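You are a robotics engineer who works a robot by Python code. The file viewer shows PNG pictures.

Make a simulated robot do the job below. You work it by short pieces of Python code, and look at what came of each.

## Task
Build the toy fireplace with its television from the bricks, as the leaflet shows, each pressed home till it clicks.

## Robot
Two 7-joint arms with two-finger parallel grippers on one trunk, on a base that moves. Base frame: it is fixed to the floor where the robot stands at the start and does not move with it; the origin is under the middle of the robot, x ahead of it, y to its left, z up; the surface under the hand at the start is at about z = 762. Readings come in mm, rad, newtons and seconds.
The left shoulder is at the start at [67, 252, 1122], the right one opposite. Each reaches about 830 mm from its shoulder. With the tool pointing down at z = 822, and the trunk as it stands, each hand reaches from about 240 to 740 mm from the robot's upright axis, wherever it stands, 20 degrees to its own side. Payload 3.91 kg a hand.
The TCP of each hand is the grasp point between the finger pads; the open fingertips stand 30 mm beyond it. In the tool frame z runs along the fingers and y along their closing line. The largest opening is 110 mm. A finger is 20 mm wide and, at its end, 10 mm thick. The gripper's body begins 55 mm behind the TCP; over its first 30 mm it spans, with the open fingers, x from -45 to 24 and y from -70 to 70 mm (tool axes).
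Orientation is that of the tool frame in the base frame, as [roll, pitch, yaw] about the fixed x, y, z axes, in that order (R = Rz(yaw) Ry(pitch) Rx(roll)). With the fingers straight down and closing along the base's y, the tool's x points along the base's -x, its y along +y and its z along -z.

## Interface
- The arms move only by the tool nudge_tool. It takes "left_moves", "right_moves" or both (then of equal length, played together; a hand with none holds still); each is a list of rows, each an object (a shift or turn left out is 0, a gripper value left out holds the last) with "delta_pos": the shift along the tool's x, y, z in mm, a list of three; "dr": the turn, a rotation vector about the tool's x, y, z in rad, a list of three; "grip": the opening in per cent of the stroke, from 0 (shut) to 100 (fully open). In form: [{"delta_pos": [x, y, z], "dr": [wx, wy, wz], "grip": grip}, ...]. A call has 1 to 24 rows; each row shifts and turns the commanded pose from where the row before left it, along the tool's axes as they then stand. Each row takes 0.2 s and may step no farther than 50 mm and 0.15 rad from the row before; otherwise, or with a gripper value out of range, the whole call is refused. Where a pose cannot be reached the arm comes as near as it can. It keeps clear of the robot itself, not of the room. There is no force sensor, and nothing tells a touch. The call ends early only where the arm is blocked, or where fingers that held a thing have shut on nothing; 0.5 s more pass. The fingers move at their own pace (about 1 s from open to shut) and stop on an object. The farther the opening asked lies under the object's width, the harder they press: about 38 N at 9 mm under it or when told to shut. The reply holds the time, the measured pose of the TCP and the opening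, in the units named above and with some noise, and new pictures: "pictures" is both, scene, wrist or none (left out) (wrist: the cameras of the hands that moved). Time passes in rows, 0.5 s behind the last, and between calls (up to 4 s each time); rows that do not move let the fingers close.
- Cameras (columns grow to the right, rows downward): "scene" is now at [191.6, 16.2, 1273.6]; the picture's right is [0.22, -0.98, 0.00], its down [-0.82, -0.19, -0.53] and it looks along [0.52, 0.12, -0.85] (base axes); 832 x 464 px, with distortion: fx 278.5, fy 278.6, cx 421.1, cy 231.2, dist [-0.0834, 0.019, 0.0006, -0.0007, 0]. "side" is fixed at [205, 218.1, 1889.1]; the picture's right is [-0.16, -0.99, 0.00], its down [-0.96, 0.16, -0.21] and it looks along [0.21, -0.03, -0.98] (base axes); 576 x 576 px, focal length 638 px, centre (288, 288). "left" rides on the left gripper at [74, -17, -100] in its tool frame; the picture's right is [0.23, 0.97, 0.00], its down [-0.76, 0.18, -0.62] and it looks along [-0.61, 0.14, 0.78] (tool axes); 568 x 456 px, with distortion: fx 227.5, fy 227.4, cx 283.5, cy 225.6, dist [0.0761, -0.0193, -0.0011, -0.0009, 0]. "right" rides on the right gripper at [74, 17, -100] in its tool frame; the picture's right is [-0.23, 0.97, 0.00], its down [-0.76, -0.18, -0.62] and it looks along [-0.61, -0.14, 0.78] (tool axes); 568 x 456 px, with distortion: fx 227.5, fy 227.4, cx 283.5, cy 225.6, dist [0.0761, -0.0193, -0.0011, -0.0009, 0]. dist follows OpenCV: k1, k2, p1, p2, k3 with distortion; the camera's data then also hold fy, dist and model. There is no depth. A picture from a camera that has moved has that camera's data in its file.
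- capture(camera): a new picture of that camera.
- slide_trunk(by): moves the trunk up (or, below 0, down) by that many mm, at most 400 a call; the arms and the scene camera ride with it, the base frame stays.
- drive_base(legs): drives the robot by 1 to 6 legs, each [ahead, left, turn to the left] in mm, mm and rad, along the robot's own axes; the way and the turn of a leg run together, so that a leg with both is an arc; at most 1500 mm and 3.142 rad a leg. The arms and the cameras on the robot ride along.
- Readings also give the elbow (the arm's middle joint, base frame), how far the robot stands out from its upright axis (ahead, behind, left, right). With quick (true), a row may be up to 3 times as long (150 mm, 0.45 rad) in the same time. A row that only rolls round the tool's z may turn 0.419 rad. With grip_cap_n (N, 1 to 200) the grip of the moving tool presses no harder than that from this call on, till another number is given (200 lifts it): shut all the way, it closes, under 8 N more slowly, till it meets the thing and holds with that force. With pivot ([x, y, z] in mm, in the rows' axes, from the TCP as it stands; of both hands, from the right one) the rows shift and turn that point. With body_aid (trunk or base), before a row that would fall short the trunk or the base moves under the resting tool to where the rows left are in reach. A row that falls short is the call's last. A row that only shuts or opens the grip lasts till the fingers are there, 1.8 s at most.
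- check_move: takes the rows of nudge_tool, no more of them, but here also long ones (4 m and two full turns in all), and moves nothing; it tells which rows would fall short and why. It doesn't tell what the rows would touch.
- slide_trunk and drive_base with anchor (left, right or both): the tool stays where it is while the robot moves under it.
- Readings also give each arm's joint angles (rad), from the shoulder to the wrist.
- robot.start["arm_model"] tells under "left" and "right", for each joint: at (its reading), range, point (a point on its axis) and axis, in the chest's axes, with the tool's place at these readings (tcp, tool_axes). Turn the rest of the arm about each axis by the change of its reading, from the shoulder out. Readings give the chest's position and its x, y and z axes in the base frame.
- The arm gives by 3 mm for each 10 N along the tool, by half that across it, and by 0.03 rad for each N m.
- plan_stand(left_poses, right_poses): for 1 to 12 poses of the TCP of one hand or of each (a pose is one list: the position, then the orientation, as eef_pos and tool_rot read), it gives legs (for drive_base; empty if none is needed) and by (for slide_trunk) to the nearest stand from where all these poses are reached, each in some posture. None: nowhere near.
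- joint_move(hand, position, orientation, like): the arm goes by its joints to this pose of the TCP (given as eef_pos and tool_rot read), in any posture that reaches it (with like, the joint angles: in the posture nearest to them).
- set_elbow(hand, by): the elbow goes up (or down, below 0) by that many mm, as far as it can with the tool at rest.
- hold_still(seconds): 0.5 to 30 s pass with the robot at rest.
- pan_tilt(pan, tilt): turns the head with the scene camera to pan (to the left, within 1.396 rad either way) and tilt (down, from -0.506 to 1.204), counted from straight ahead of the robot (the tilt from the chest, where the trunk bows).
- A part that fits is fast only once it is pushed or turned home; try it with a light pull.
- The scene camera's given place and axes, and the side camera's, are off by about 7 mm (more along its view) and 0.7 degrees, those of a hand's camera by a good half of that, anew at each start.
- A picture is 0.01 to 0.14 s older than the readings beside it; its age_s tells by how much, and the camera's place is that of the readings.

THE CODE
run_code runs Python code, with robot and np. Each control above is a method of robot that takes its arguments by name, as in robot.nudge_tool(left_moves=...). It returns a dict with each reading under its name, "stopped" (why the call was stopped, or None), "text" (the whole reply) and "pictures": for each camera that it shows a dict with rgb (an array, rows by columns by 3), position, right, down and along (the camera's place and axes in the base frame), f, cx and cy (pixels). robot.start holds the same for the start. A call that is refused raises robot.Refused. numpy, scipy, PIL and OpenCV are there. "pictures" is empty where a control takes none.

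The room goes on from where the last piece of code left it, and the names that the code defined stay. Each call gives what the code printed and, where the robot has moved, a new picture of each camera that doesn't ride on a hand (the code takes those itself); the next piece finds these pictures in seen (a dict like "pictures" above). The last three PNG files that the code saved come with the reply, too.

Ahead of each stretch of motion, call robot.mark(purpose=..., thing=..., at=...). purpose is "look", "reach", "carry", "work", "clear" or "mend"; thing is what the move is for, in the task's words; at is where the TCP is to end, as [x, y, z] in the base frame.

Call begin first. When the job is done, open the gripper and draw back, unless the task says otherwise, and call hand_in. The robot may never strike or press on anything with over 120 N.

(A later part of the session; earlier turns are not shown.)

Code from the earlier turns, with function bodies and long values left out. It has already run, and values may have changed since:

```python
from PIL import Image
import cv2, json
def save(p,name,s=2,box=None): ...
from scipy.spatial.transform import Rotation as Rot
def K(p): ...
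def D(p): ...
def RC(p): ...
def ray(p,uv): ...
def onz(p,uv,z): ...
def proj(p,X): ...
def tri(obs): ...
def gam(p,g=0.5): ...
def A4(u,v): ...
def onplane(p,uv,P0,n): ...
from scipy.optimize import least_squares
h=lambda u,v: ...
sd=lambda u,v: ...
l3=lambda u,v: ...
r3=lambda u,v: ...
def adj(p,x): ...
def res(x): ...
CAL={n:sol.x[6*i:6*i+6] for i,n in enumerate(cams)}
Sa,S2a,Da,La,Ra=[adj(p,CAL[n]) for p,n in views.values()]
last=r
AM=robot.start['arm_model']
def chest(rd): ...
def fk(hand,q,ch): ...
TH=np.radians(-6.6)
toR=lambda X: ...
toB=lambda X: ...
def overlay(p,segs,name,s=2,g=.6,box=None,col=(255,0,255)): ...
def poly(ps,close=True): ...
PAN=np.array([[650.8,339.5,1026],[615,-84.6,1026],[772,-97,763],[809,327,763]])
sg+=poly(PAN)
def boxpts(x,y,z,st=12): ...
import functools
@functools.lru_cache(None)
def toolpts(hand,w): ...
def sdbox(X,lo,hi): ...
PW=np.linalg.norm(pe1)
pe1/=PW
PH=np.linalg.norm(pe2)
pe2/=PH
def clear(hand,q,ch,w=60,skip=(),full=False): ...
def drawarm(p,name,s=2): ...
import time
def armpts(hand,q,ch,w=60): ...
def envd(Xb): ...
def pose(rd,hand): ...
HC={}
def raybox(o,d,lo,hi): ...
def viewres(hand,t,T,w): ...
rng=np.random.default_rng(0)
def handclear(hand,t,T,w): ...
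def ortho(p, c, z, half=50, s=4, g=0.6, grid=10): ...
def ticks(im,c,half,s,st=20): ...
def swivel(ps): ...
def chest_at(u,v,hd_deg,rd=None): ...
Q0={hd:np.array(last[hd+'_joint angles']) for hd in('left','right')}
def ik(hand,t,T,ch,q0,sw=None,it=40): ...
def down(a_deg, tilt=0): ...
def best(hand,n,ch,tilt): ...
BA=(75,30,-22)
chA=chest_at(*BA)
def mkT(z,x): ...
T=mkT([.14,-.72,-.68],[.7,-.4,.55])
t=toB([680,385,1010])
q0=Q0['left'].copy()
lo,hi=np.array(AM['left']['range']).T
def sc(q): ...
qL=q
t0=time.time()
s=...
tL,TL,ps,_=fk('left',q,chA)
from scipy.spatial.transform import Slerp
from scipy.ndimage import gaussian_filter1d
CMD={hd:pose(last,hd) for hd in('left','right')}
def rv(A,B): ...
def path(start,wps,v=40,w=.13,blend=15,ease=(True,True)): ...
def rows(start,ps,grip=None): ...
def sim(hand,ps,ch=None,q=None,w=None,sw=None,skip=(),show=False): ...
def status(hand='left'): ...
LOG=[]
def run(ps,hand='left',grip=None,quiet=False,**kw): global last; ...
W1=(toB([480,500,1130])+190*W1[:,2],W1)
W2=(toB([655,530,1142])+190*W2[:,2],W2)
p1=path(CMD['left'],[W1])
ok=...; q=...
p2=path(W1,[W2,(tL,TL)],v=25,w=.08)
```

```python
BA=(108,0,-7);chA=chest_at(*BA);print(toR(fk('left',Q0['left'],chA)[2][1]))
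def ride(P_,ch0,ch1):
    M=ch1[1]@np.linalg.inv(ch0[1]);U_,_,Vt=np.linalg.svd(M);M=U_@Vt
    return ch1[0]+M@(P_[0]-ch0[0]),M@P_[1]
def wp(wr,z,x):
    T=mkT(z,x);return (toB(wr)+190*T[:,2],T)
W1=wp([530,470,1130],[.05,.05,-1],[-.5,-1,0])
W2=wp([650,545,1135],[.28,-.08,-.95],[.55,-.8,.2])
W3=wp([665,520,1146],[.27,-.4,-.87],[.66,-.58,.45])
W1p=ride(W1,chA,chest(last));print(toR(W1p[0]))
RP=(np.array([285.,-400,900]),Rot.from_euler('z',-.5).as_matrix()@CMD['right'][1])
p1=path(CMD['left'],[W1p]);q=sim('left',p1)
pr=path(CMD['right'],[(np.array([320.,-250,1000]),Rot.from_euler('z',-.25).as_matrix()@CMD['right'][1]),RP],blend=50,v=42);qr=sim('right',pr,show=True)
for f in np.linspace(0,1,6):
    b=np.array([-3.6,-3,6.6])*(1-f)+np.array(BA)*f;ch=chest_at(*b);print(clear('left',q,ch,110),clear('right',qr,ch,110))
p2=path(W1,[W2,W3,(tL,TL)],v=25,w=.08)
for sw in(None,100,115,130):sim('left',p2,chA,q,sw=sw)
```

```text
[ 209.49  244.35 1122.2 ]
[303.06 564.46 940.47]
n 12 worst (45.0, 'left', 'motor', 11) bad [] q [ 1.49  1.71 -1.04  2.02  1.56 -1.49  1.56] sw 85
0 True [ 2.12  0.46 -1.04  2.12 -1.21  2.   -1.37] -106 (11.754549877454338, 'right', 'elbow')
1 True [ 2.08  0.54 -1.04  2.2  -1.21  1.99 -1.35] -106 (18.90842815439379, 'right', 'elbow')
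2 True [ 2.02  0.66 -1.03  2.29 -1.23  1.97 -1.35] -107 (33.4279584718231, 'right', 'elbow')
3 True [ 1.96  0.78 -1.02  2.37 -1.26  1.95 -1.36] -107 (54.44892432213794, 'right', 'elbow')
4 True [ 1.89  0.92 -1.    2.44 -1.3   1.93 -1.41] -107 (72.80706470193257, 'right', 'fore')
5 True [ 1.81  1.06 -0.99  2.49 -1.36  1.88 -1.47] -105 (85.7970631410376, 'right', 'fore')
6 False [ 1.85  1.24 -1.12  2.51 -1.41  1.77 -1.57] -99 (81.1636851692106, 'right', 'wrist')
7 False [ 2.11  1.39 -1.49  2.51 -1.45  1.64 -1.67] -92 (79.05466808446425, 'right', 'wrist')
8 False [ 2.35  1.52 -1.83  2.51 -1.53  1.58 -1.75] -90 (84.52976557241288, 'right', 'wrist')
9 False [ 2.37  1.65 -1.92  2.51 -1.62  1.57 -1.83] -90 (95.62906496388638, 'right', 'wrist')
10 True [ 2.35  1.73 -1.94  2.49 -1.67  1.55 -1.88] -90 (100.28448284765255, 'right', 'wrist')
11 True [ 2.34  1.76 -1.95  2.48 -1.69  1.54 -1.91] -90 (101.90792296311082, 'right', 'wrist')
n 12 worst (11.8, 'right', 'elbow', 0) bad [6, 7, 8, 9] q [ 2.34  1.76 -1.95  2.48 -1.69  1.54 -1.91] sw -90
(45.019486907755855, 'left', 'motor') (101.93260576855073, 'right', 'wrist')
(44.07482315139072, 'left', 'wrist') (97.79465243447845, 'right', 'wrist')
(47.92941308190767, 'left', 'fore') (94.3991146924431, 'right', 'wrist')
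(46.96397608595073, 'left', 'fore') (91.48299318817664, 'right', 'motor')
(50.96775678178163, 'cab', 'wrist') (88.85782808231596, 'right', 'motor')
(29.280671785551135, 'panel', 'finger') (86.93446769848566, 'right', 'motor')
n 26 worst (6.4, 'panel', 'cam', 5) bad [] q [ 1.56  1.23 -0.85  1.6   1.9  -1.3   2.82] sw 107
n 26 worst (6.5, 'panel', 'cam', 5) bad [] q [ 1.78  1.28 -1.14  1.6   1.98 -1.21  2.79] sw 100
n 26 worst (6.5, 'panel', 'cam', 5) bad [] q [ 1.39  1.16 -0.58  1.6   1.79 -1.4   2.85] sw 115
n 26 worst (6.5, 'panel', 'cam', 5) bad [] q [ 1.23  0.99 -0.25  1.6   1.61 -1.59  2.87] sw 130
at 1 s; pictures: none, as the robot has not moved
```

```python
@functools.lru_cache(None)
def toolsph(hand,w):
    s=-1 if hand=='left' else 1;A=[]
    for g in(1,-1):
        A+=[[0,g*(w/2+5),z,12] for z in(22,0,-22,-44,-62)]
    A+=[[0,y,z,27] for y in(-32,0,32) for z in(-72,-85)]
    A+=[[-26,y,z,24] for y in(-8,8) for z in(-70,-90)]
    A+=[[0,0,-115,36],[0,0,-145,38],[81,s*19,-109,26],[55,s*12,-120,14],[80,s*18,-140,10],[55,s*12,-150,10]]
    return np.array(A,float)
def fastpts(hand,ts,Ts,sh,w,sw):
    A=toolsph(hand,int(w));X=ts[:,None]+np.einsum('nij,kj->nki',Ts,A[:,:3]);z=Ts[:,:,2]
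    wr=ts-190*z;d=wr-sh;Ld=np.linalg.norm(d,axis=1)[:,None];a=d/Ld
    up=np.array([0,0,1.])-a*a[:,2:];up/=np.linalg.norm(up,axis=1)[:,None];lf=np.cross(up,a)
    x=(Ld**2+334**2-308.6**2)/(2*Ld);rr=np.sqrt(np.maximum(334**2-x**2,1))
    el=sh+a*x+rr*(up*np.cos(np.radians(sw))+lf*np.sin(np.radians(sw)))
    a5=np.cross(wr-el,z);a5/=np.linalg.norm(a5,axis=1)[:,None]
    E=[wr+20*a5,wr-20*a5]+[el+(wr-el)*f for f in(0,.25,.45,.6,.7,.85)]+[sh+(el-sh)*.6]
    return np.concatenate([X,np.stack(E,1)],1),np.r_[A[:,3],[40,40,64,42,52,61,65,45,54]],Ld[:,0]
def fastclear(hand,ts,Ts,sh,w,sw):
    X,rad,Ld=fastpts(hand,ts,Ts,sh,w,sw);E=envd(X.reshape(-1,3));E.pop('table')
    return np.min(list(E.values()),0).reshape(len(ts),-1)-rad,Ld
def optpath(hand,start,wps,ch,w,sw=110,marg=26,N=14,zmin=None,nfev=25):
    ps=[start]+path(start,wps,v=5,w=5/300,ease=(False,False));ps=[ps[int(round(i))] for i in np.linspace(0,len(ps)-1,N+2)]
    t0=np.array([p[0]-90*p[1][:,2] for p in ps]);R0=Rot.from_matrix(np.array([p[1] for p in ps]))
    sh=fk(hand,Q0[hand],ch)[2][1]
    def un(x):
        x=np.vstack([np.zeros(6),x.reshape(-1,6),np.zeros(6)]);R=Rot.from_rotvec(x[:,3:]/150)*R0
        return t0+x[:,:3],R
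    def f(x):
        c,R=un(x);dr=(R[1:]*R[:-1].inv()).as_rotvec();dv=np.c_[np.diff(c,axis=0),dr*220]
        c2=np.vstack([c[1:-1],(c[1:]+c[:-1])/2]);T2=np.vstack([R[1:-1].as_matrix(),(Rot.from_rotvec(dr/2)*R[:-1]).as_matrix()]);t2=c2+90*T2[:,:,2]
        d,Ld=fastclear(hand,t2,T2,sh,w,sw)
        return np.r_[dv.ravel()*.15,np.diff(dv,axis=0).ravel()*.3,np.maximum(0,marg-d).ravel(),np.maximum(0,Ld-625),np.maximum(0,275-Ld),np.maximum(0,(zmin or 0)-t2[:,2])]
    s=least_squares(f,np.zeros(N*6),max_nfev=nfev,diff_step=None,x_scale=20.);c,R=un(s.x);T=R.as_matrix()
    return [(c[i]+90*T[i][:,2],T[i]) for i in range(1,N+2)]
W1=wp([495,380,1130],[0,0,-1],[-1,-.25,0])
W1p=ride(W1,chA,chest(last));print(toR(W1p[0]))
p1=path(CMD['left'],[W1p],v=22);q=sim('left',p1)
RP=(np.array([320.,-340,900]),Rot.from_euler('z',-.3).as_matrix()@CMD['right'][1])
pr=path(CMD['right'],[(np.array([335.,-215,1000]),Rot.from_euler('z',-.15).as_matrix()@CMD['right'][1]),RP],blend=50,v=40);qr=sim('right',pr)
for f in np.linspace(0,1,6):
    b=np.array([-3.6,-3,6.6])*(1-f)+np.array(BA)*f;ch=chest_at(*b);print(clear('left',q,ch,110),clear('right',qr,ch,110))
t0=time.time();o=optpath('left',W1,[W2,W3,(tL,TL)],chA,110);print(time.time()-t0)
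p2=path(W1,o,v=25,w=.08)
for sw in(None,100,115,130):sim('left',p2,chA,q,sw=sw)
for t,T in o:print(toR(t),toR(t-190*T[:,2]),toR(T[:,2]),toR(T[:,0]))
```

```text
[283.22 457.31 940.  ]
n 13 worst (70.1, 'cab', 'wrist', 0) bad [] q [ 1.48  1.66 -0.99  2.3   1.61 -1.54  1.03] sw 88
n 11 worst (11.4, 'right', 'elbow', 0) bad [] q [ 1.49  1.47 -1.11  2.47 -1.69  1.55 -1.86] sw -90
(138.47392826293088, 'left', 'wrist') (71.45278825458797, 'right', 'wrist')
(124.23279011127607, 'left', 'fore') (64.13644629299284, 'right', 'wrist')
(102.14843019449464, 'hdl', 'wrist') (57.63836055557232, 'right', 'wrist')
(78.56712064032524, 'cab', 'wrist') (51.92288018279248, 'right', 'wrist')
(57.56160423654242, 'cab', 'wrist') (46.952590903091675, 'right', 'wrist')
(52.00933027928886, 'cab', 'wrist') (42.688399336896794, 'right', 'wrist')
2.088170051574707
n 37 worst (14.6, 'cab', 'fore', 26) bad [] q [ 1.65  1.25 -0.96  1.6   1.93 -1.26  2.81] sw 104
n 37 worst (14.7, 'cab', 'fore', 26) bad [] q [ 1.78  1.28 -1.14  1.6   1.98 -1.21  2.79] sw 100
n 37 worst (14.8, 'cab', 'fore', 26) bad [] q [ 1.39  1.16 -0.58  1.6   1.79 -1.4   2.85] sw 115
n 37 worst (14.8, 'cab', 'fore', 26) bad [] q [ 1.23  0.99 -0.25  1.6   1.61 -1.59  2.87] sw 130
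[502.23 401.09 941.58] [ 496.9   414.09 1131.06] [ 0.03 -0.07 -1.  ] [-0.9  -0.44  0.  ]
[511.74 421.81 943.95] [ 498.48  446.54 1131.86] [ 0.07 -0.13 -0.99] [-0.79 -0.61  0.02]
[524.7  441.12 947.45] [ 501.16  475.95 1132.74] [ 0.12 -0.18 -0.98] [-0.65 -0.76  0.06]
[542.88 457.39 952.64] [ 506.95  500.43 1134.18] [ 0.19 -0.23 -0.96] [-0.49 -0.87  0.11]
[567.27 468.85 960.22] [ 517.17  518.12 1136.75] [ 0.26 -0.26 -0.93] [-0.31 -0.94  0.17]
[595.16 477.41 969.38] [ 530.14  530.43 1139.86] [ 0.34 -0.28 -0.9 ] [-0.13 -0.96  0.25]
[624.15 484.35 979.21] [ 544.68  538.53 1143.07] [ 0.42 -0.29 -0.86] [ 0.04 -0.94  0.33]
[652.14 489.86 988.85] [ 559.92  543.28 1146.15] [ 0.49 -0.28 -0.83] [ 0.2  -0.89  0.42]
[677.02 493.17 997.34] [ 574.96  545.41 1148.85] [ 0.54 -0.27 -0.8 ] [ 0.33 -0.8   0.5 ]
[ 696.23  491.99 1003.49] [ 588.53  545.02 1150.76] [ 0.57 -0.28 -0.78] [ 0.43 -0.7   0.57]
[ 706.32  479.3  1005.47] [ 599.    537.49 1151.05] [ 0.56 -0.31 -0.77] [ 0.51 -0.6   0.62]
[ 708.5   452.2  1004.15] [ 608.61  521.22 1150.3 ] [ 0.53 -0.36 -0.77] [ 0.57 -0.52  0.64]
[ 708.21  414.49 1001.77] [ 621.44  498.17 1148.63] [ 0.46 -0.44 -0.77] [ 0.61 -0.48  0.63]
[ 708.36  371.44 1001.49] [ 638.62  470.84 1147.63] [ 0.37 -0.52 -0.77] [ 0.64 -0.46  0.62]
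[ 706.23  326.83 1004.9 ] [ 657.2   440.76 1148.84] [ 0.26 -0.6  -0.76] [ 0.66 -0.46  0.59]
at 1 s; pictures: none, as the robot has not moved
```

```python
W1=o[0]
p1=path(CMD['left'],[(toB([420,330,965]),Slerp([0,1],Rot.from_matrix([CMD['left'][1],W1[1]]))(.45).as_matrix()),W1],v=22,blend=40);q=sim('left',p1)
print(len(p1),len(pr))
n=max(len(p1),len(pr));p1+=[p1[-1]]*(n-len(p1));pr+=[pr[-1]]*(n-len(pr))
rl,rr=rows(CMD['left'],p1),rows(CMD['right'],pr)
ck=robot.check_move(left_moves=rl,right_moves=rr)['text'];print(ck)
if 'every row' in ck:
    robot.mark(purpose="look",thing="leaflet",at=[float(x) for x in W1[0]])
    last=robot.nudge_tool(left_moves=rl,right_moves=rr);CMD['left']=p1[-1];CMD['right']=pr[-1]
    status('left');status('right');print(last['stands out'])
    SH=[]
    def shot(c,n=1):
        rs=[robot.capture(camera=c) for _ in range(n)];p=dict(rs[-1]['pictures'][c])
        p['rgb']=np.mean([np.asarray(r['pictures'][c]['rgb'],float) for r in rs],0);p['rd']={k:v for k,v in last.items() if k!='pictures'};p['cam']=c;p['cap']={k:v for k,v in rs[-1].items() if k!='pictures'};p['id']=len(SH);SH.append(p);return p
    a=shot('left',3);b=shot('right',3);print(a['cap'])
    save(gam(a,.7),'a.png',2);save(gam(b,.7),'b.png',2)
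```

```text
n 12 worst (44.1, 'cab', 'wrist', 7) bad [] q [ 1.7   0.92 -1.02  1.62  1.41 -1.77  0.96] sw 109
12 11
every row is in reach
t 4.2 stop None room [503.12 400.38 939.3 ] err [ 0.88 -0.71 -2.28] [-0.02  0.12 -0.13] w 110.2 
 q [1.843, 0.956, -1.241, 1.614, 1.497, -1.667, 0.974] sw 101 (51.21547804851165, 'panel', 'motor') base [-3.9, -2.6, -0.0] chest [49.4, 0.4, 1131.6]
t 4.2 stop None room [ 354.82 -302.52  899.2 ] err [-2.14 -1.56 -0.8 ] [ 0.    0.06 -0.22] w 109.9 
 q [1.831, 1.482, -1.464, 2.468, -1.677, 1.508, -1.859] sw -88 (72.09536956212179, 'right', 'wrist') base [-3.9, -2.6, -0.0] chest [49.4, 0.4, 1131.6]
[595.0, 296.0, 582.0, 648.0]
{'stopped': None, 'text': 'taken', 'taken': ''}
at 4 s; pictures: scene, side, a.png, b.png
```

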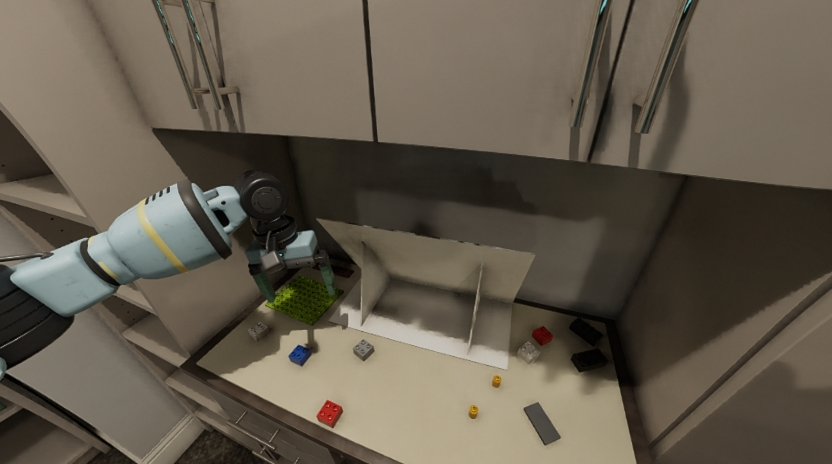

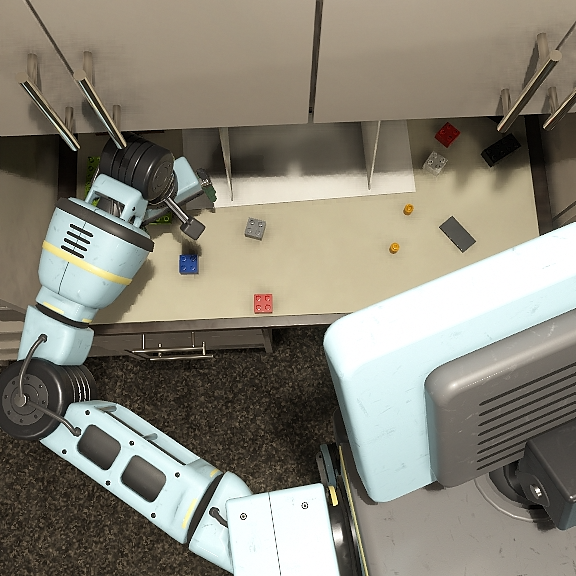

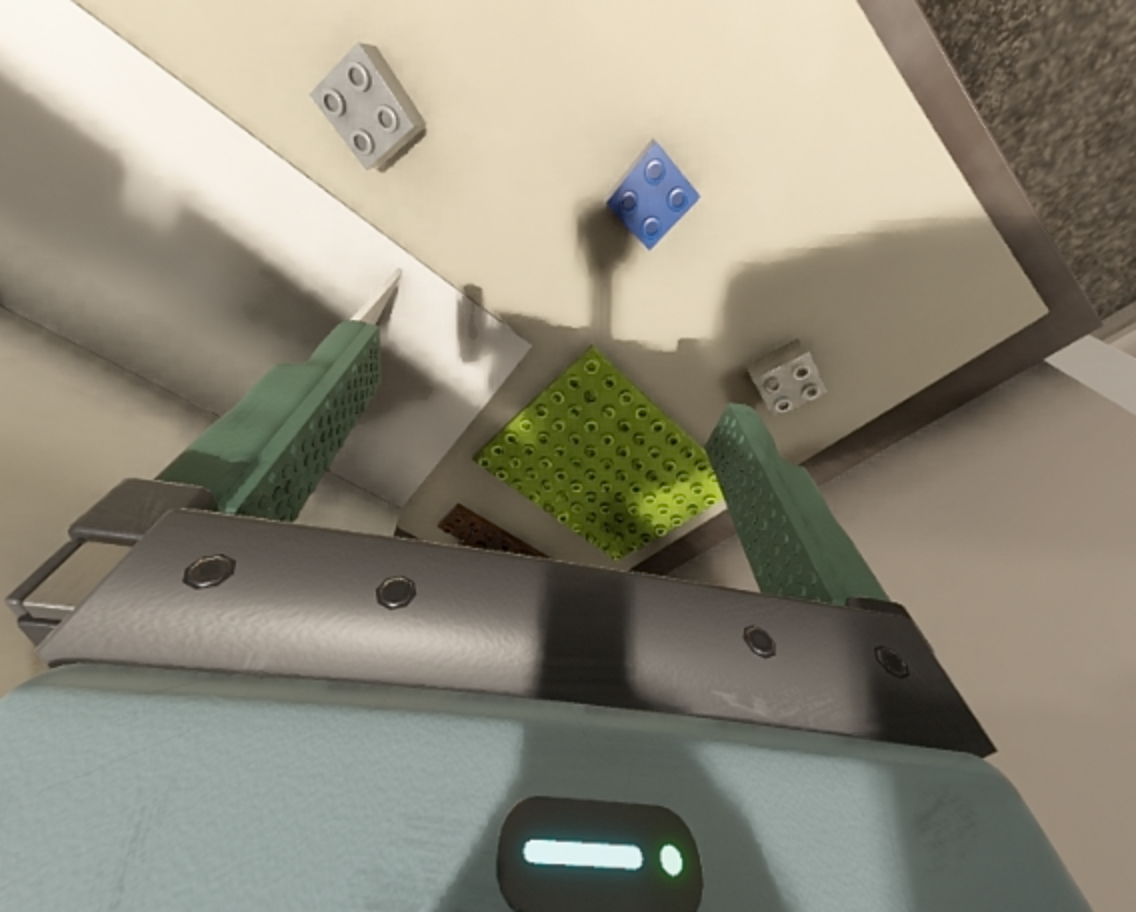

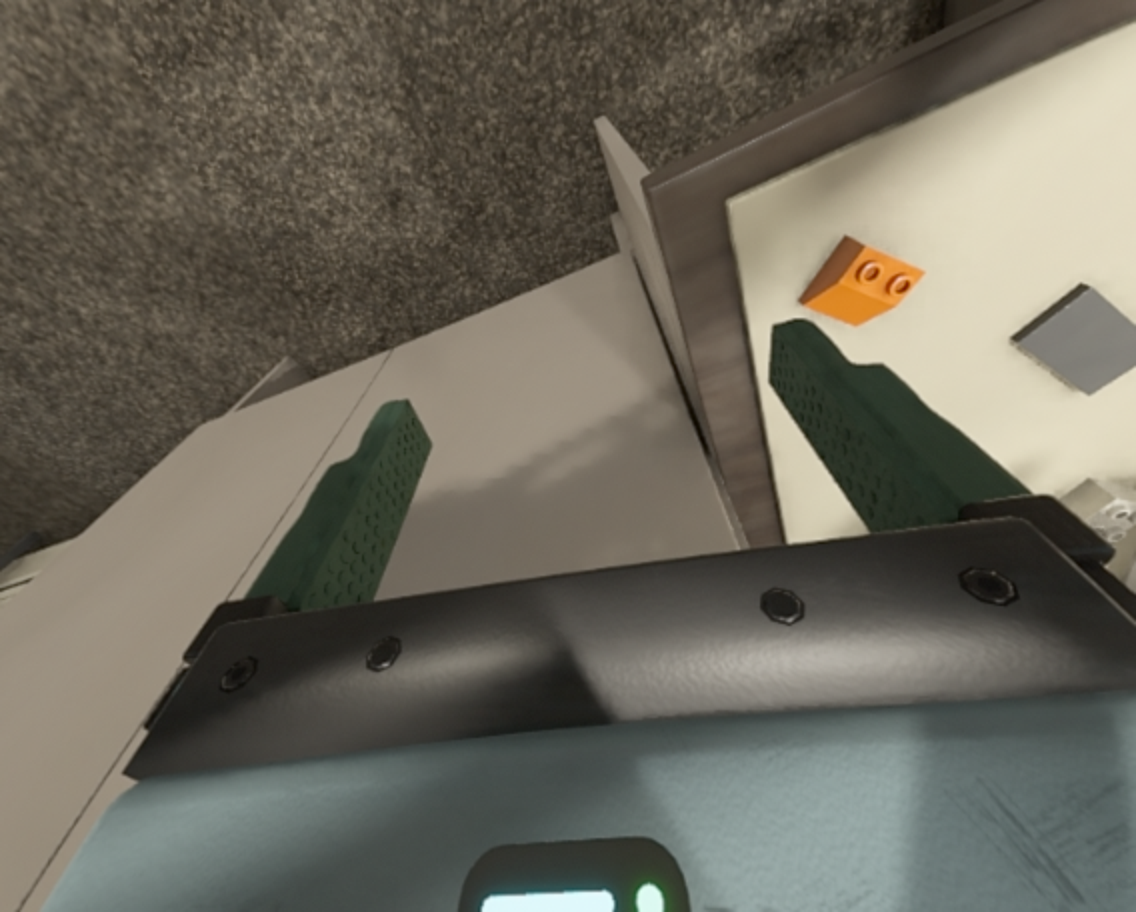

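```python
S3=shot('scene',4);D3=shot('side',4)
for hd,p in(('left',a),('right',b)):
    t,T=pose(last,hd);print((p['position']-t)@T,np.degrees(rv(HC[hd][1],T.T@RC(p))),fk(hd,last[hd+'_joint angles'],chest(last))[0]-t)
def legs_to(u,v,hd_deg):
    b=np.array(last['robot x, y, heading']);th=np.radians(hd_deg)+TH-b[2]
    d=(toB([u,v,0])-[b[0],b[1],0])@Rot.from_euler('z',b[2]).as_matrix()
    if abs(th)>1e-3:
        d=d@Rot.from_euler('z',th/2).as_matrix()*(th/2)/np.sin(th/2)
    return [[float(d[0]),float(d[1]),float(th)]]
def drive(B,anchor=None):
    global last
    ch0=chest(last);lg=legs_to(*B);print(lg)
    last=robot.drive_base(legs=lg,**({'anchor':anchor} if anchor else {}))
    for hd in('left','right'):
        if hd!=anchor:CMD[hd]=ride(CMD[hd],ch0,chest(last))
    status('left');status('right')
robot.mark(purpose="look",thing="leaflet",at=[float(x) for x in W1[0]])
drive(BA,'left')
```

```text
[ 73.63 -19.27 -99.74] [-0.13  0.08 -0.06] [ 0.93 -0.14  0.59]
[  72.72   18.82 -102.02] [-0.05  0.18  0.06] [1.29 1.01 0.99]
[[111.82639432170402, 3.428519223697877, -0.23736477827122882]]
t 7.0 stop None room [505.53 400.36 941.  ] err [ 3.3  -0.73 -0.58] [-0.02 -0.14  0.3 ] w 110.2 
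 q [1.656, 1.709, -1.176, 2.236, 1.644, -1.468, 1.107] sw 87 (49.772657435489734, 'panel', 'motor') base [114.6, -8.2, -0.238] chest [160.9, -21.3, 1131.1]
t 7.0 stop None room [ 389.06 -374.87  899.3 ] err [-0.15 -1.37 -0.02] [-0.06  0.03 -0.31] w 109.9 
 q [1.831, 1.48, -1.464, 2.468, -1.677, 1.508, -1.857] sw -88 (42.335076563453526, 'right', 'wrist') base [114.6, -8.2, -0.238] chest [160.9, -21.3, 1131.1]
at 7 s; pictures: scene, side
```

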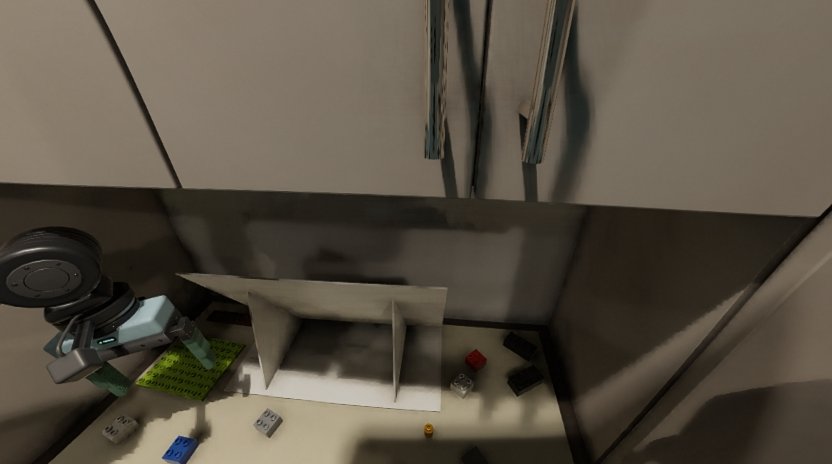

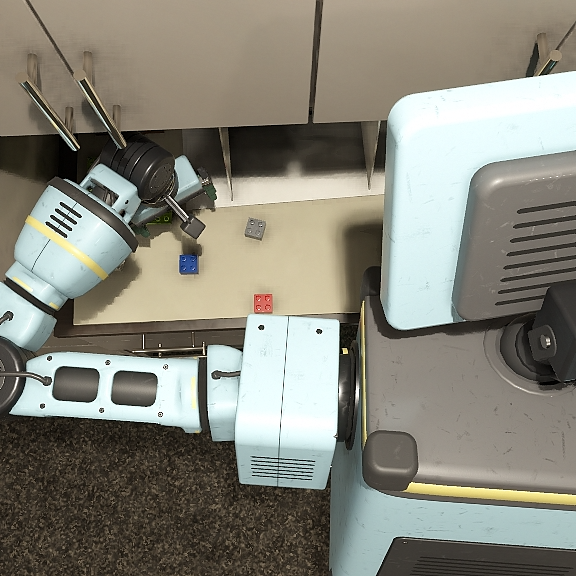

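```python
S4=shot('scene',4);S4a=adj(S4,CAL['scene']);S3a=adj(S3,CAL['scene'])
overlay(S4a,sg,'a.png')
print(toR(tri([(S4a,np.array([175.5,273.5])),(S2a,h(633,438)),(Sa,A4(245,222))])[0]),toR(tri([(S4a,np.array([447,287])),(S2a,h(1070,508))])[0]),toR(PAN))
print(toR(tri([(S4a,np.array([179.5,187.5])),(S2a,h(751,283)),(Da,sd(931,189))])[0]))
overlay(adj(a,CAL['left']),sg,'b.png')
chA=chest(last);CMD['left']=(CMD['left'][0]+toB([2,0,0]),CMD['left'][1])
WL=wp([657,470,1138],[.26,-.66,-.70],[.68,-.42,.58])
print(viewres('left',*WL,110).reshape(8,10))
o=optpath('left',CMD['left'],o[1:-1]+[WL],chA,110,sw=85,marg=24)
p2=path(CMD['left'],o,v=30,w=.11)
for sw in(None,80,100):sim('left',p2,sw=sw)
```

```text
[ 600.63  405.9  1030.82] [ 618.91  -12.25 1030.12] [[ 607.47  412.05 1026.  ]
 [ 620.65  -13.35 1026.  ]
 [ 778.03   -7.63  763.  ]
 [ 766.05  417.82  763.  ]]
[ 499.75  199.96 1222.64]
[[0.4  0.46 0.53 0.62 0.74 0.88 0.   0.   0.   0.  ]
 [0.36 0.41 0.47 0.55 0.64 0.76 0.   1.11 0.   0.  ]
 [0.33 0.37 0.42 0.48 0.56 0.65 0.77 0.91 0.   0.  ]
 [0.29 0.33 0.37 0.42 0.48 0.56 0.64 0.74 0.83 0.  ]
 [0.27 0.3  0.33 0.37 0.42 0.48 0.54 0.6  0.67 0.  ]
 [0.24 0.27 0.3  0.33 0.37 0.41 0.46 0.51 0.55 0.6 ]
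 [0.22 0.24 0.27 0.29 0.32 0.36 0.39 0.43 0.   0.  ]
 [0.2  0.22 0.24 0.26 0.29 0.31 0.34 0.37 0.   0.  ]]
n 26 worst (20.5, 'panel', 'motor', 23) bad [] q [ 1.77  1.31 -1.16  1.55  2.11 -1.19  2.71] sw 98
n 26 worst (10.9, 'cab', 'fore', 25) bad [] q [-0.56  1.86  0.96  1.55  2.41 -1.01  2.54] sw 80
n 26 worst (20.5, 'panel', 'motor', 23) bad [] q [ 1.71  1.3  -1.08  1.55  2.09 -1.21  2.72] sw 100
at 7 s; pictures: a.png, b.png
```

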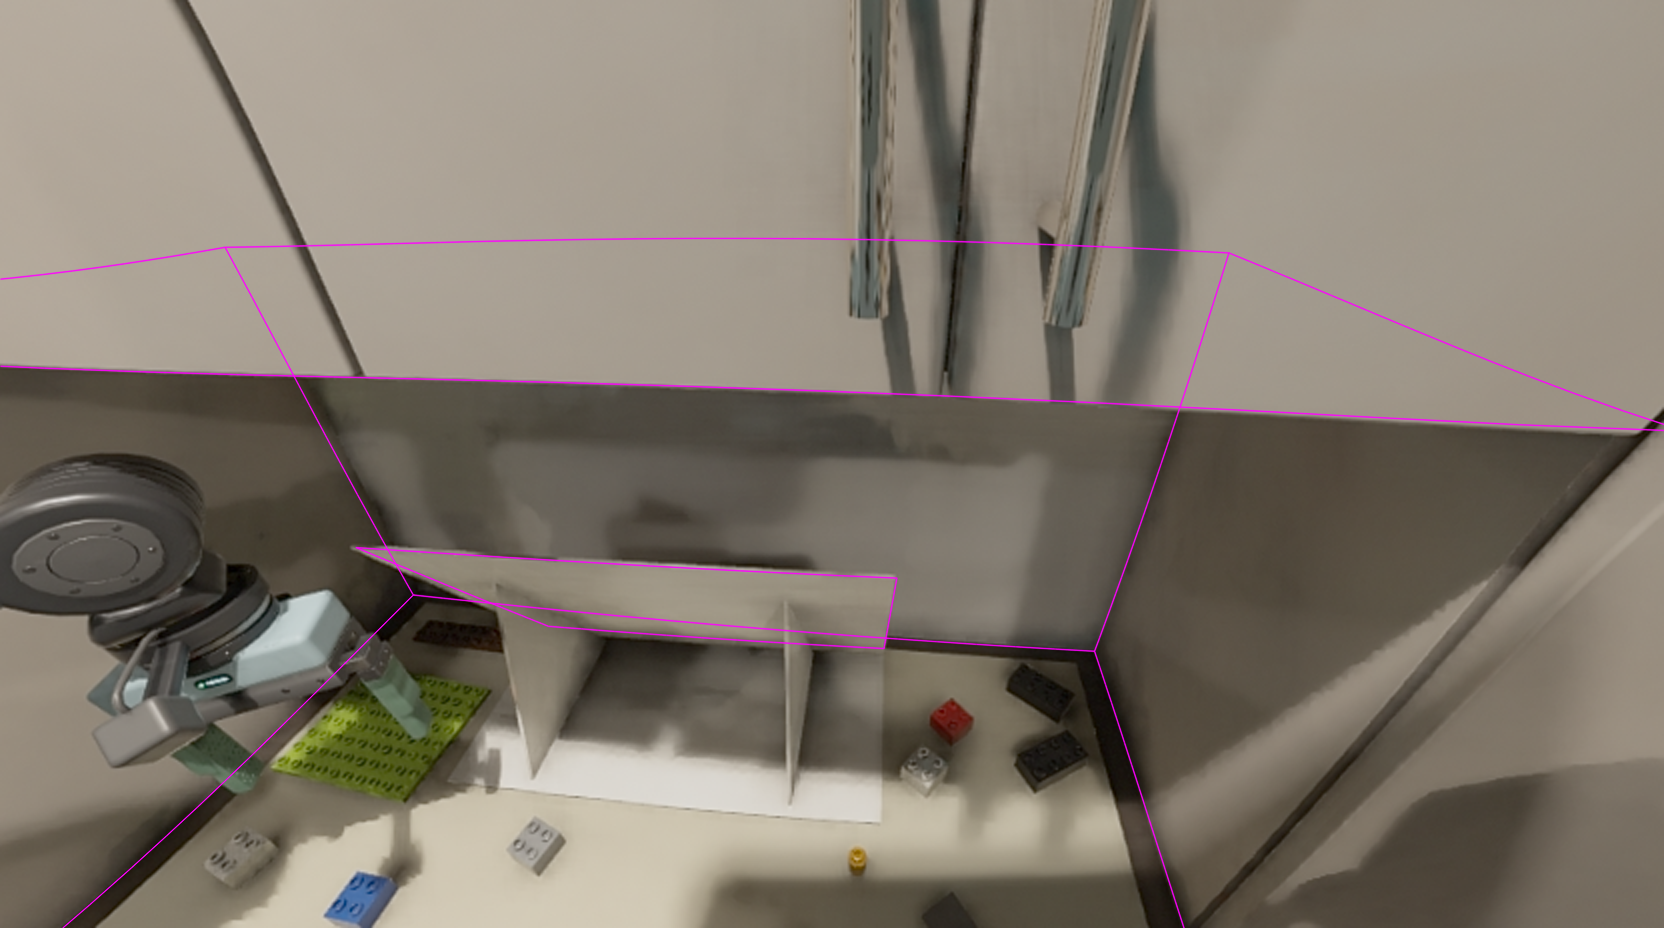

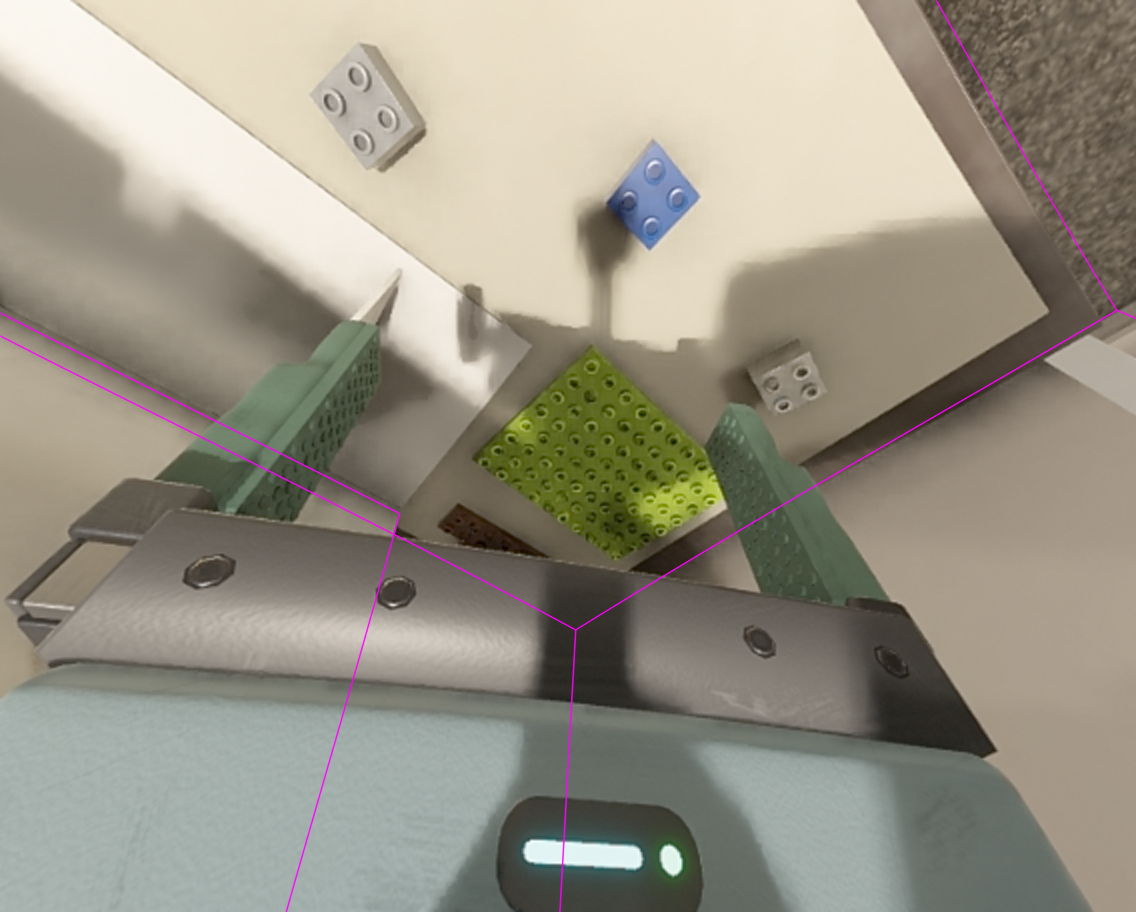

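```python
k=10
p2a=path(CMD['left'],o[:k+1],v=32,w=.12);sim('left',p2a);print(toR(o[k][0]))
print(robot.check_move(left_moves=rows(CMD['left'],p2a))['text'])
robot.mark(purpose="look",thing="leaflet",at=[float(x) for x in WL[0]])
run(p2a)
a=shot('left',3);overlay(adj(a,CAL['left']),sg,'b.png',g=.7)
```

```text
n 20 worst (21.9, 'panel', 'finger', 7) bad [] q [ 1.72  1.52 -1.19  1.58  1.83 -0.94  2.53] sw 92
[710.68 481.86 985.88]
every row is in reach
t 11.3 stop None room [710.75 480.78 983.7 ] err [ 0.07 -1.09 -2.18] [-0.09  0.    0.3 ] w 110.2 
 q [1.627, 1.518, -1.096, 1.58, 1.827, -0.942, 2.522] sw 93 (20.73068747860566, 'wall', 'tip') base [114.5, -8.1, -0.238] chest [160.4, -21.1, 1131.1]
at 11 s; pictures: scene, side, b.png
```

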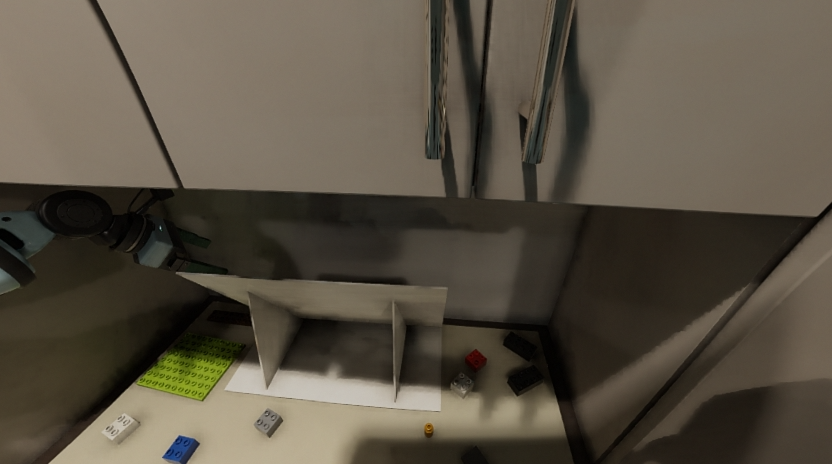

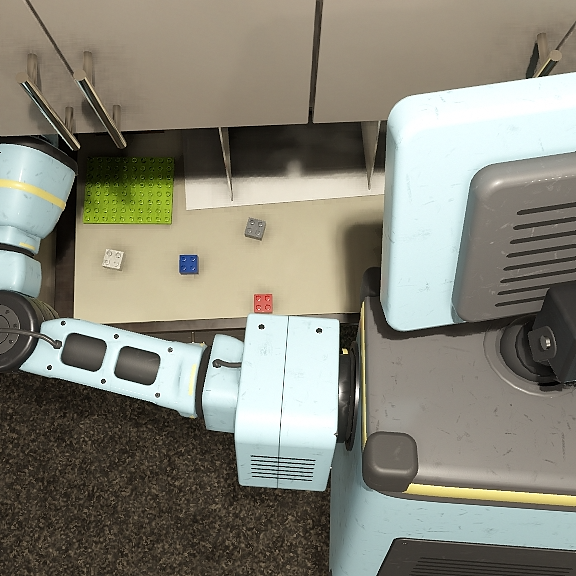

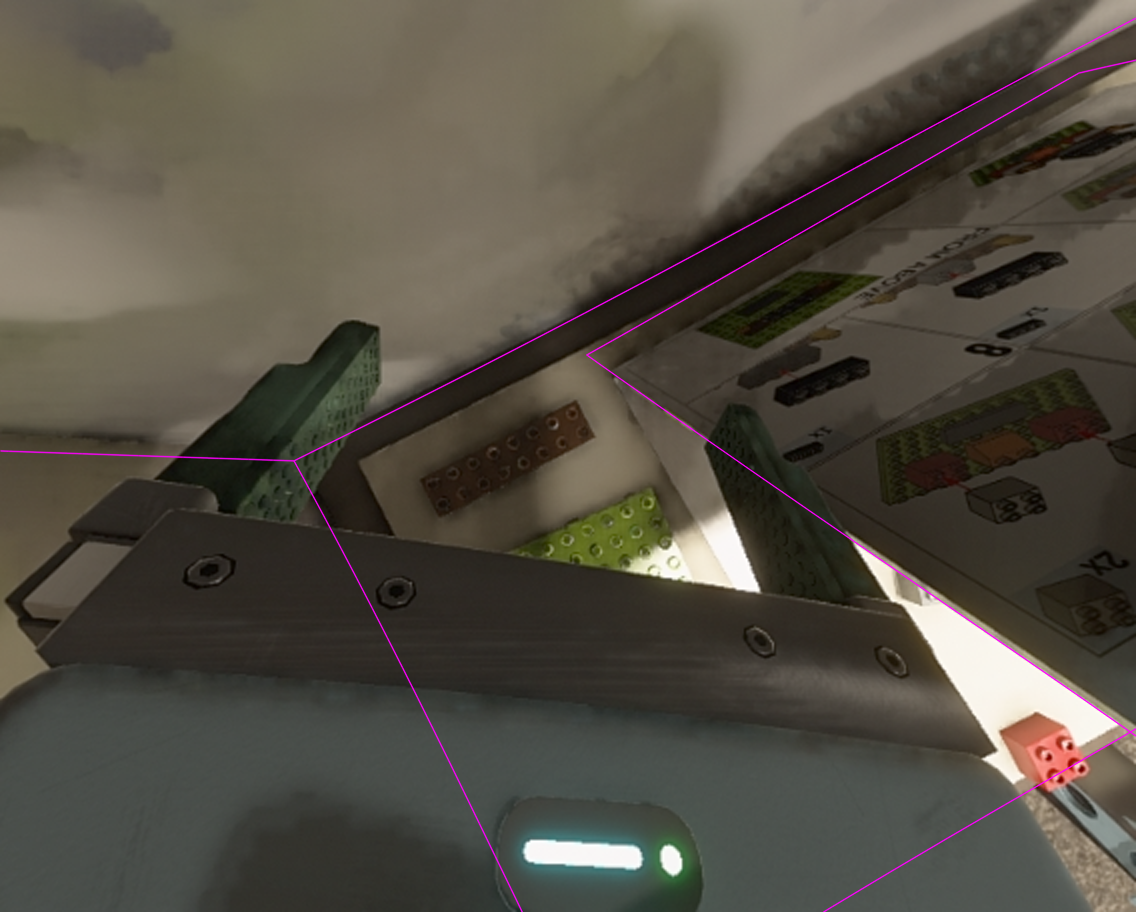

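```python
LF=[a]
WL=wp([660,440,1145],[.26,-.62,-.74],[.67,-.44,.59])
o2=optpath('left',CMD['left'],[WL],chA,110,sw=95,marg=24,N=6)
p=path(CMD['left'],o2,v=28,w=.1);sim('left',p);sim('left',p,sw=90)
print(robot.check_move(left_moves=rows(CMD['left'],p))['text'])
robot.mark(purpose="look",thing="leaflet",at=[float(x) for x in WL[0]])
run(p)
a=shot('left',8);LF.append(a);overlay(adj(a,CAL['left']),[],'b.png',g=.7,s=2.5)
def leaf(p,s=3.5,g=.8,box=(-10,-10,PW+10,PH+10),cal=True):
    pa=adj(p,CAL[p['cam']]) if cal else p
    xs=np.arange(box[0],box[2],1/s);ys=np.arange(box[1],box[3],1/s);X,Y=np.meshgrid(xs,ys)
    uv=proj(pa,PAN[1]+X.ravel()[:,None]*pe1+Y.ravel()[:,None]*pe2).reshape(len(ys),len(xs),2).astype(np.float32)
    im=cv2.remap(np.asarray(p['rgb'],np.float32),uv[...,0],uv[...,1],cv2.INTER_LANCZOS4)
    return (255*np.clip(im/np.percentile(im,93)*.9,0,1)**g).astype(np.uint8)
Image.fromarray(leaf(a)).save('c.png')
```

```text
n 8 worst (20.5, 'wall', 'cam', 7) bad [] q [ 1.72  1.26 -1.06  1.59  1.98 -1.21  2.81] sw 102
n 8 worst (15.3, 'cab', 'fore', 7) bad [] q [ 2.18  1.29 -1.66  1.59  2.15 -1.08  2.73] sw 90
every row is in reach
t 13.3 stop None room [ 709.9   320.22 1002.5 ] err [ 0.49 -1.96 -1.87] [ 0.09 -0.34  0.34] w 110.2 
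 q [1.77, 1.258, -1.133, 1.587, 1.995, -1.199, 2.796] sw 100 (18.5277225549047, 'wall', 'cam') base [114.6, -8.1, -0.238] chest [160.5, -21.2, 1131.2]
at 13 s; pictures: scene, side, b.png, c.png
```

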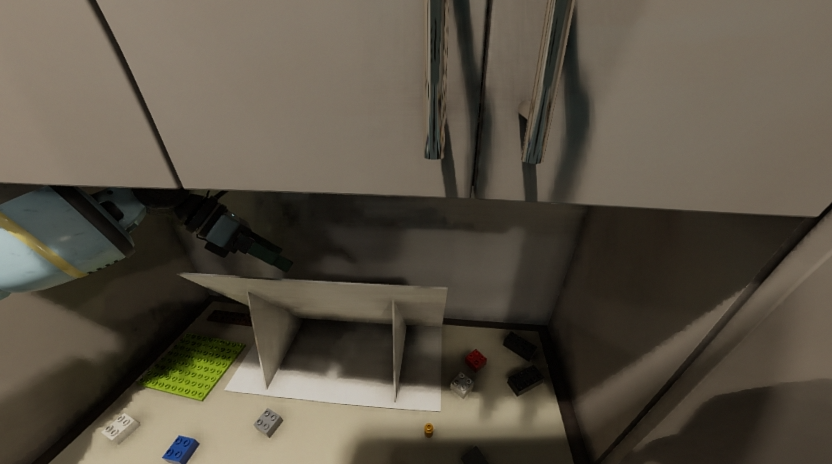

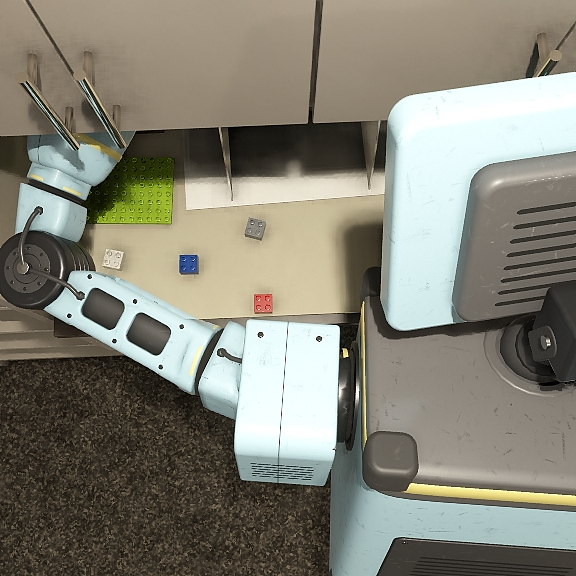

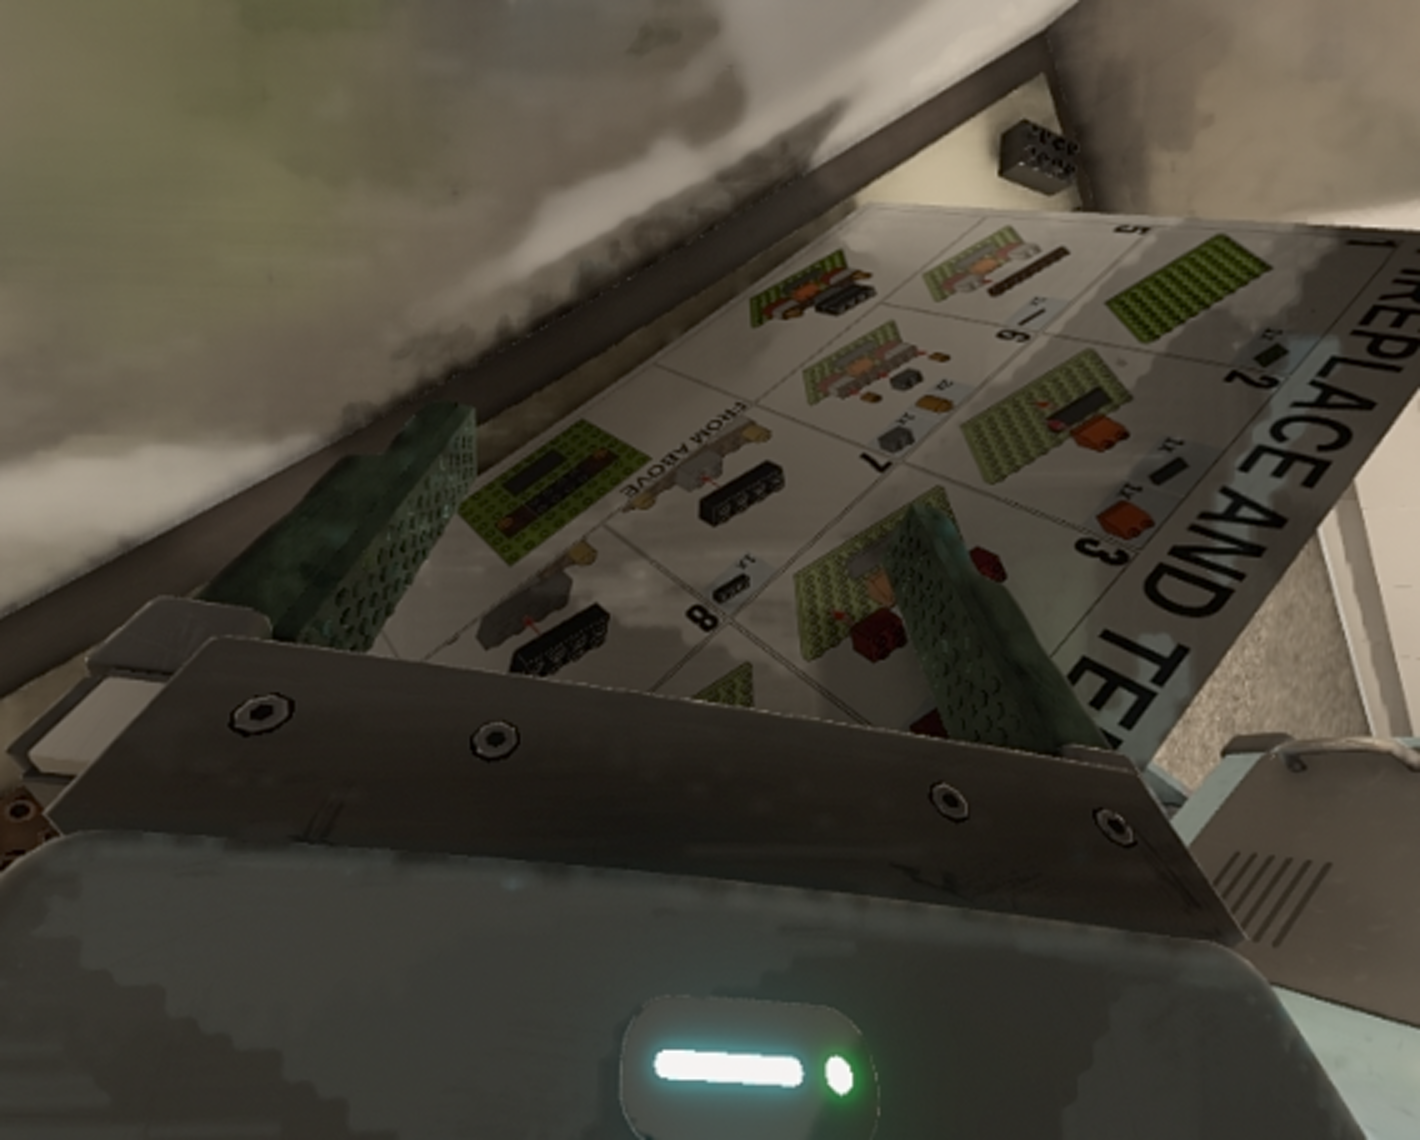

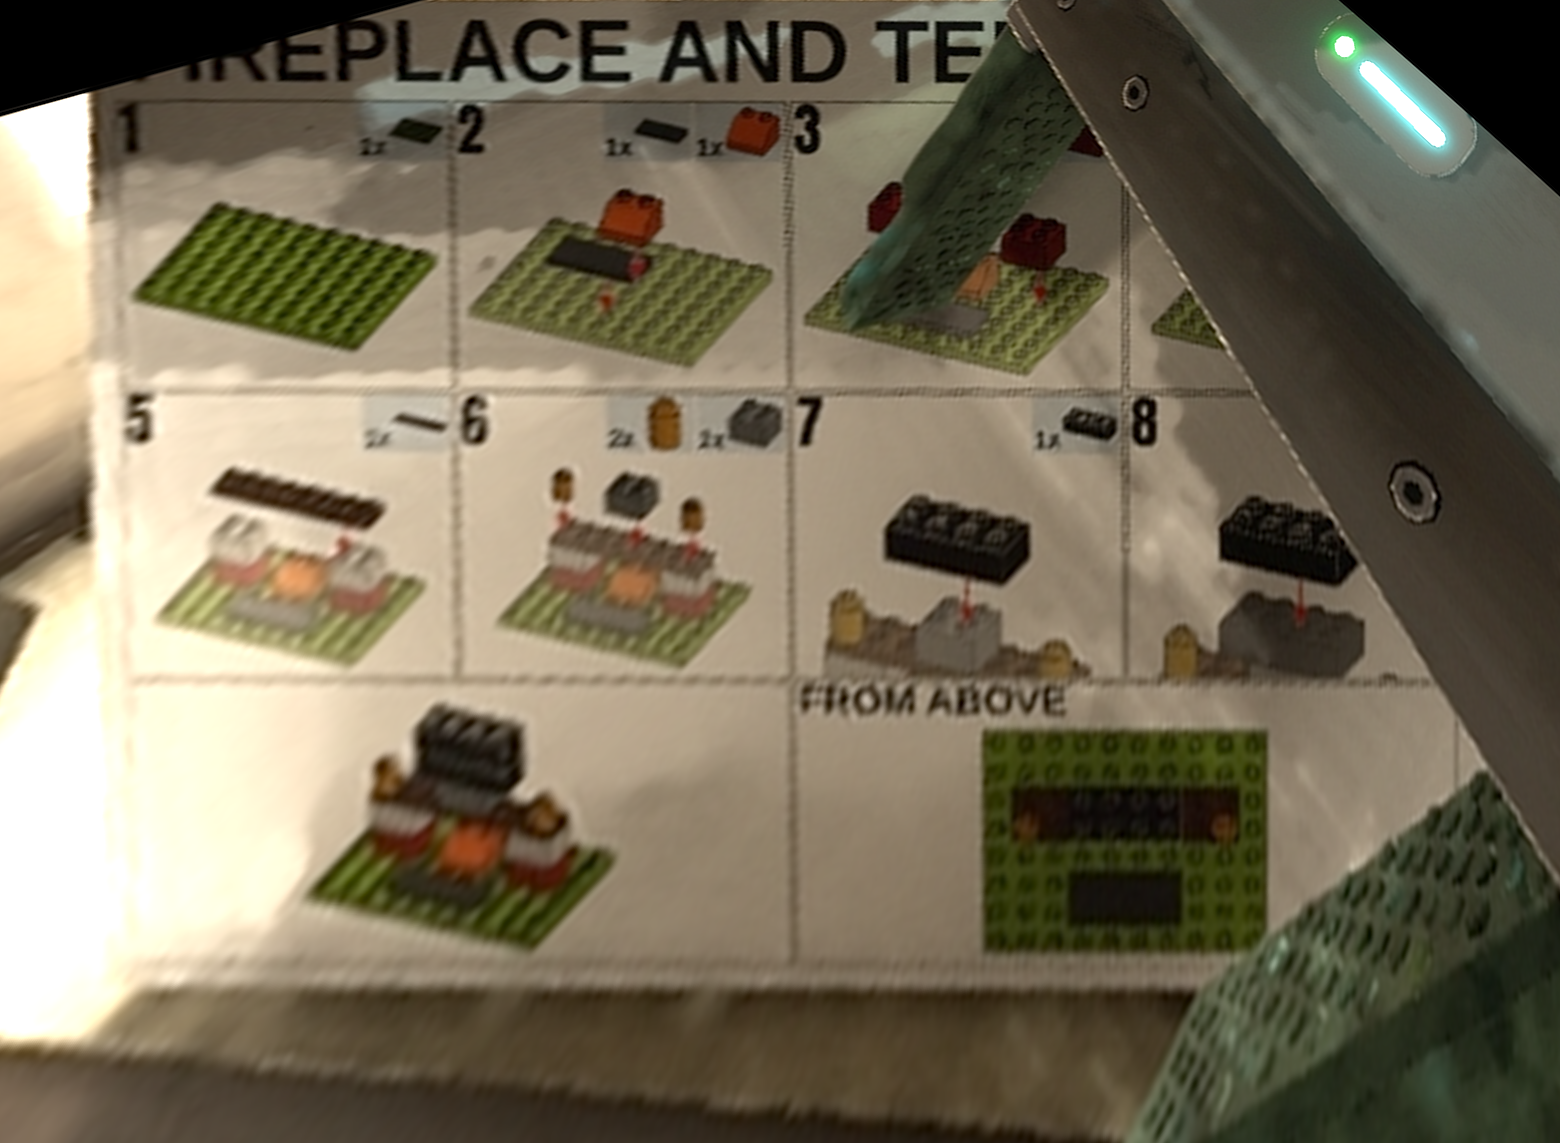

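```python
Image.fromarray(leaf(LF[0],s=5,box=(180,0,430,290))).save('a.png')
A_=leaf(LF[1],s=8,box=(262,190,362,270),g=.55);B_=leaf(LF[0],s=8,box=(262,190,362,270),g=.55)
Image.fromarray(np.hstack([A_,B_])).save('b.png')
Image.fromarray(leaf(LF[1],s=7.5,box=(115,15,320,190),g=.65)).save('c.png')
```

```text
at 13 s; pictures: a.png, b.png, c.png
```

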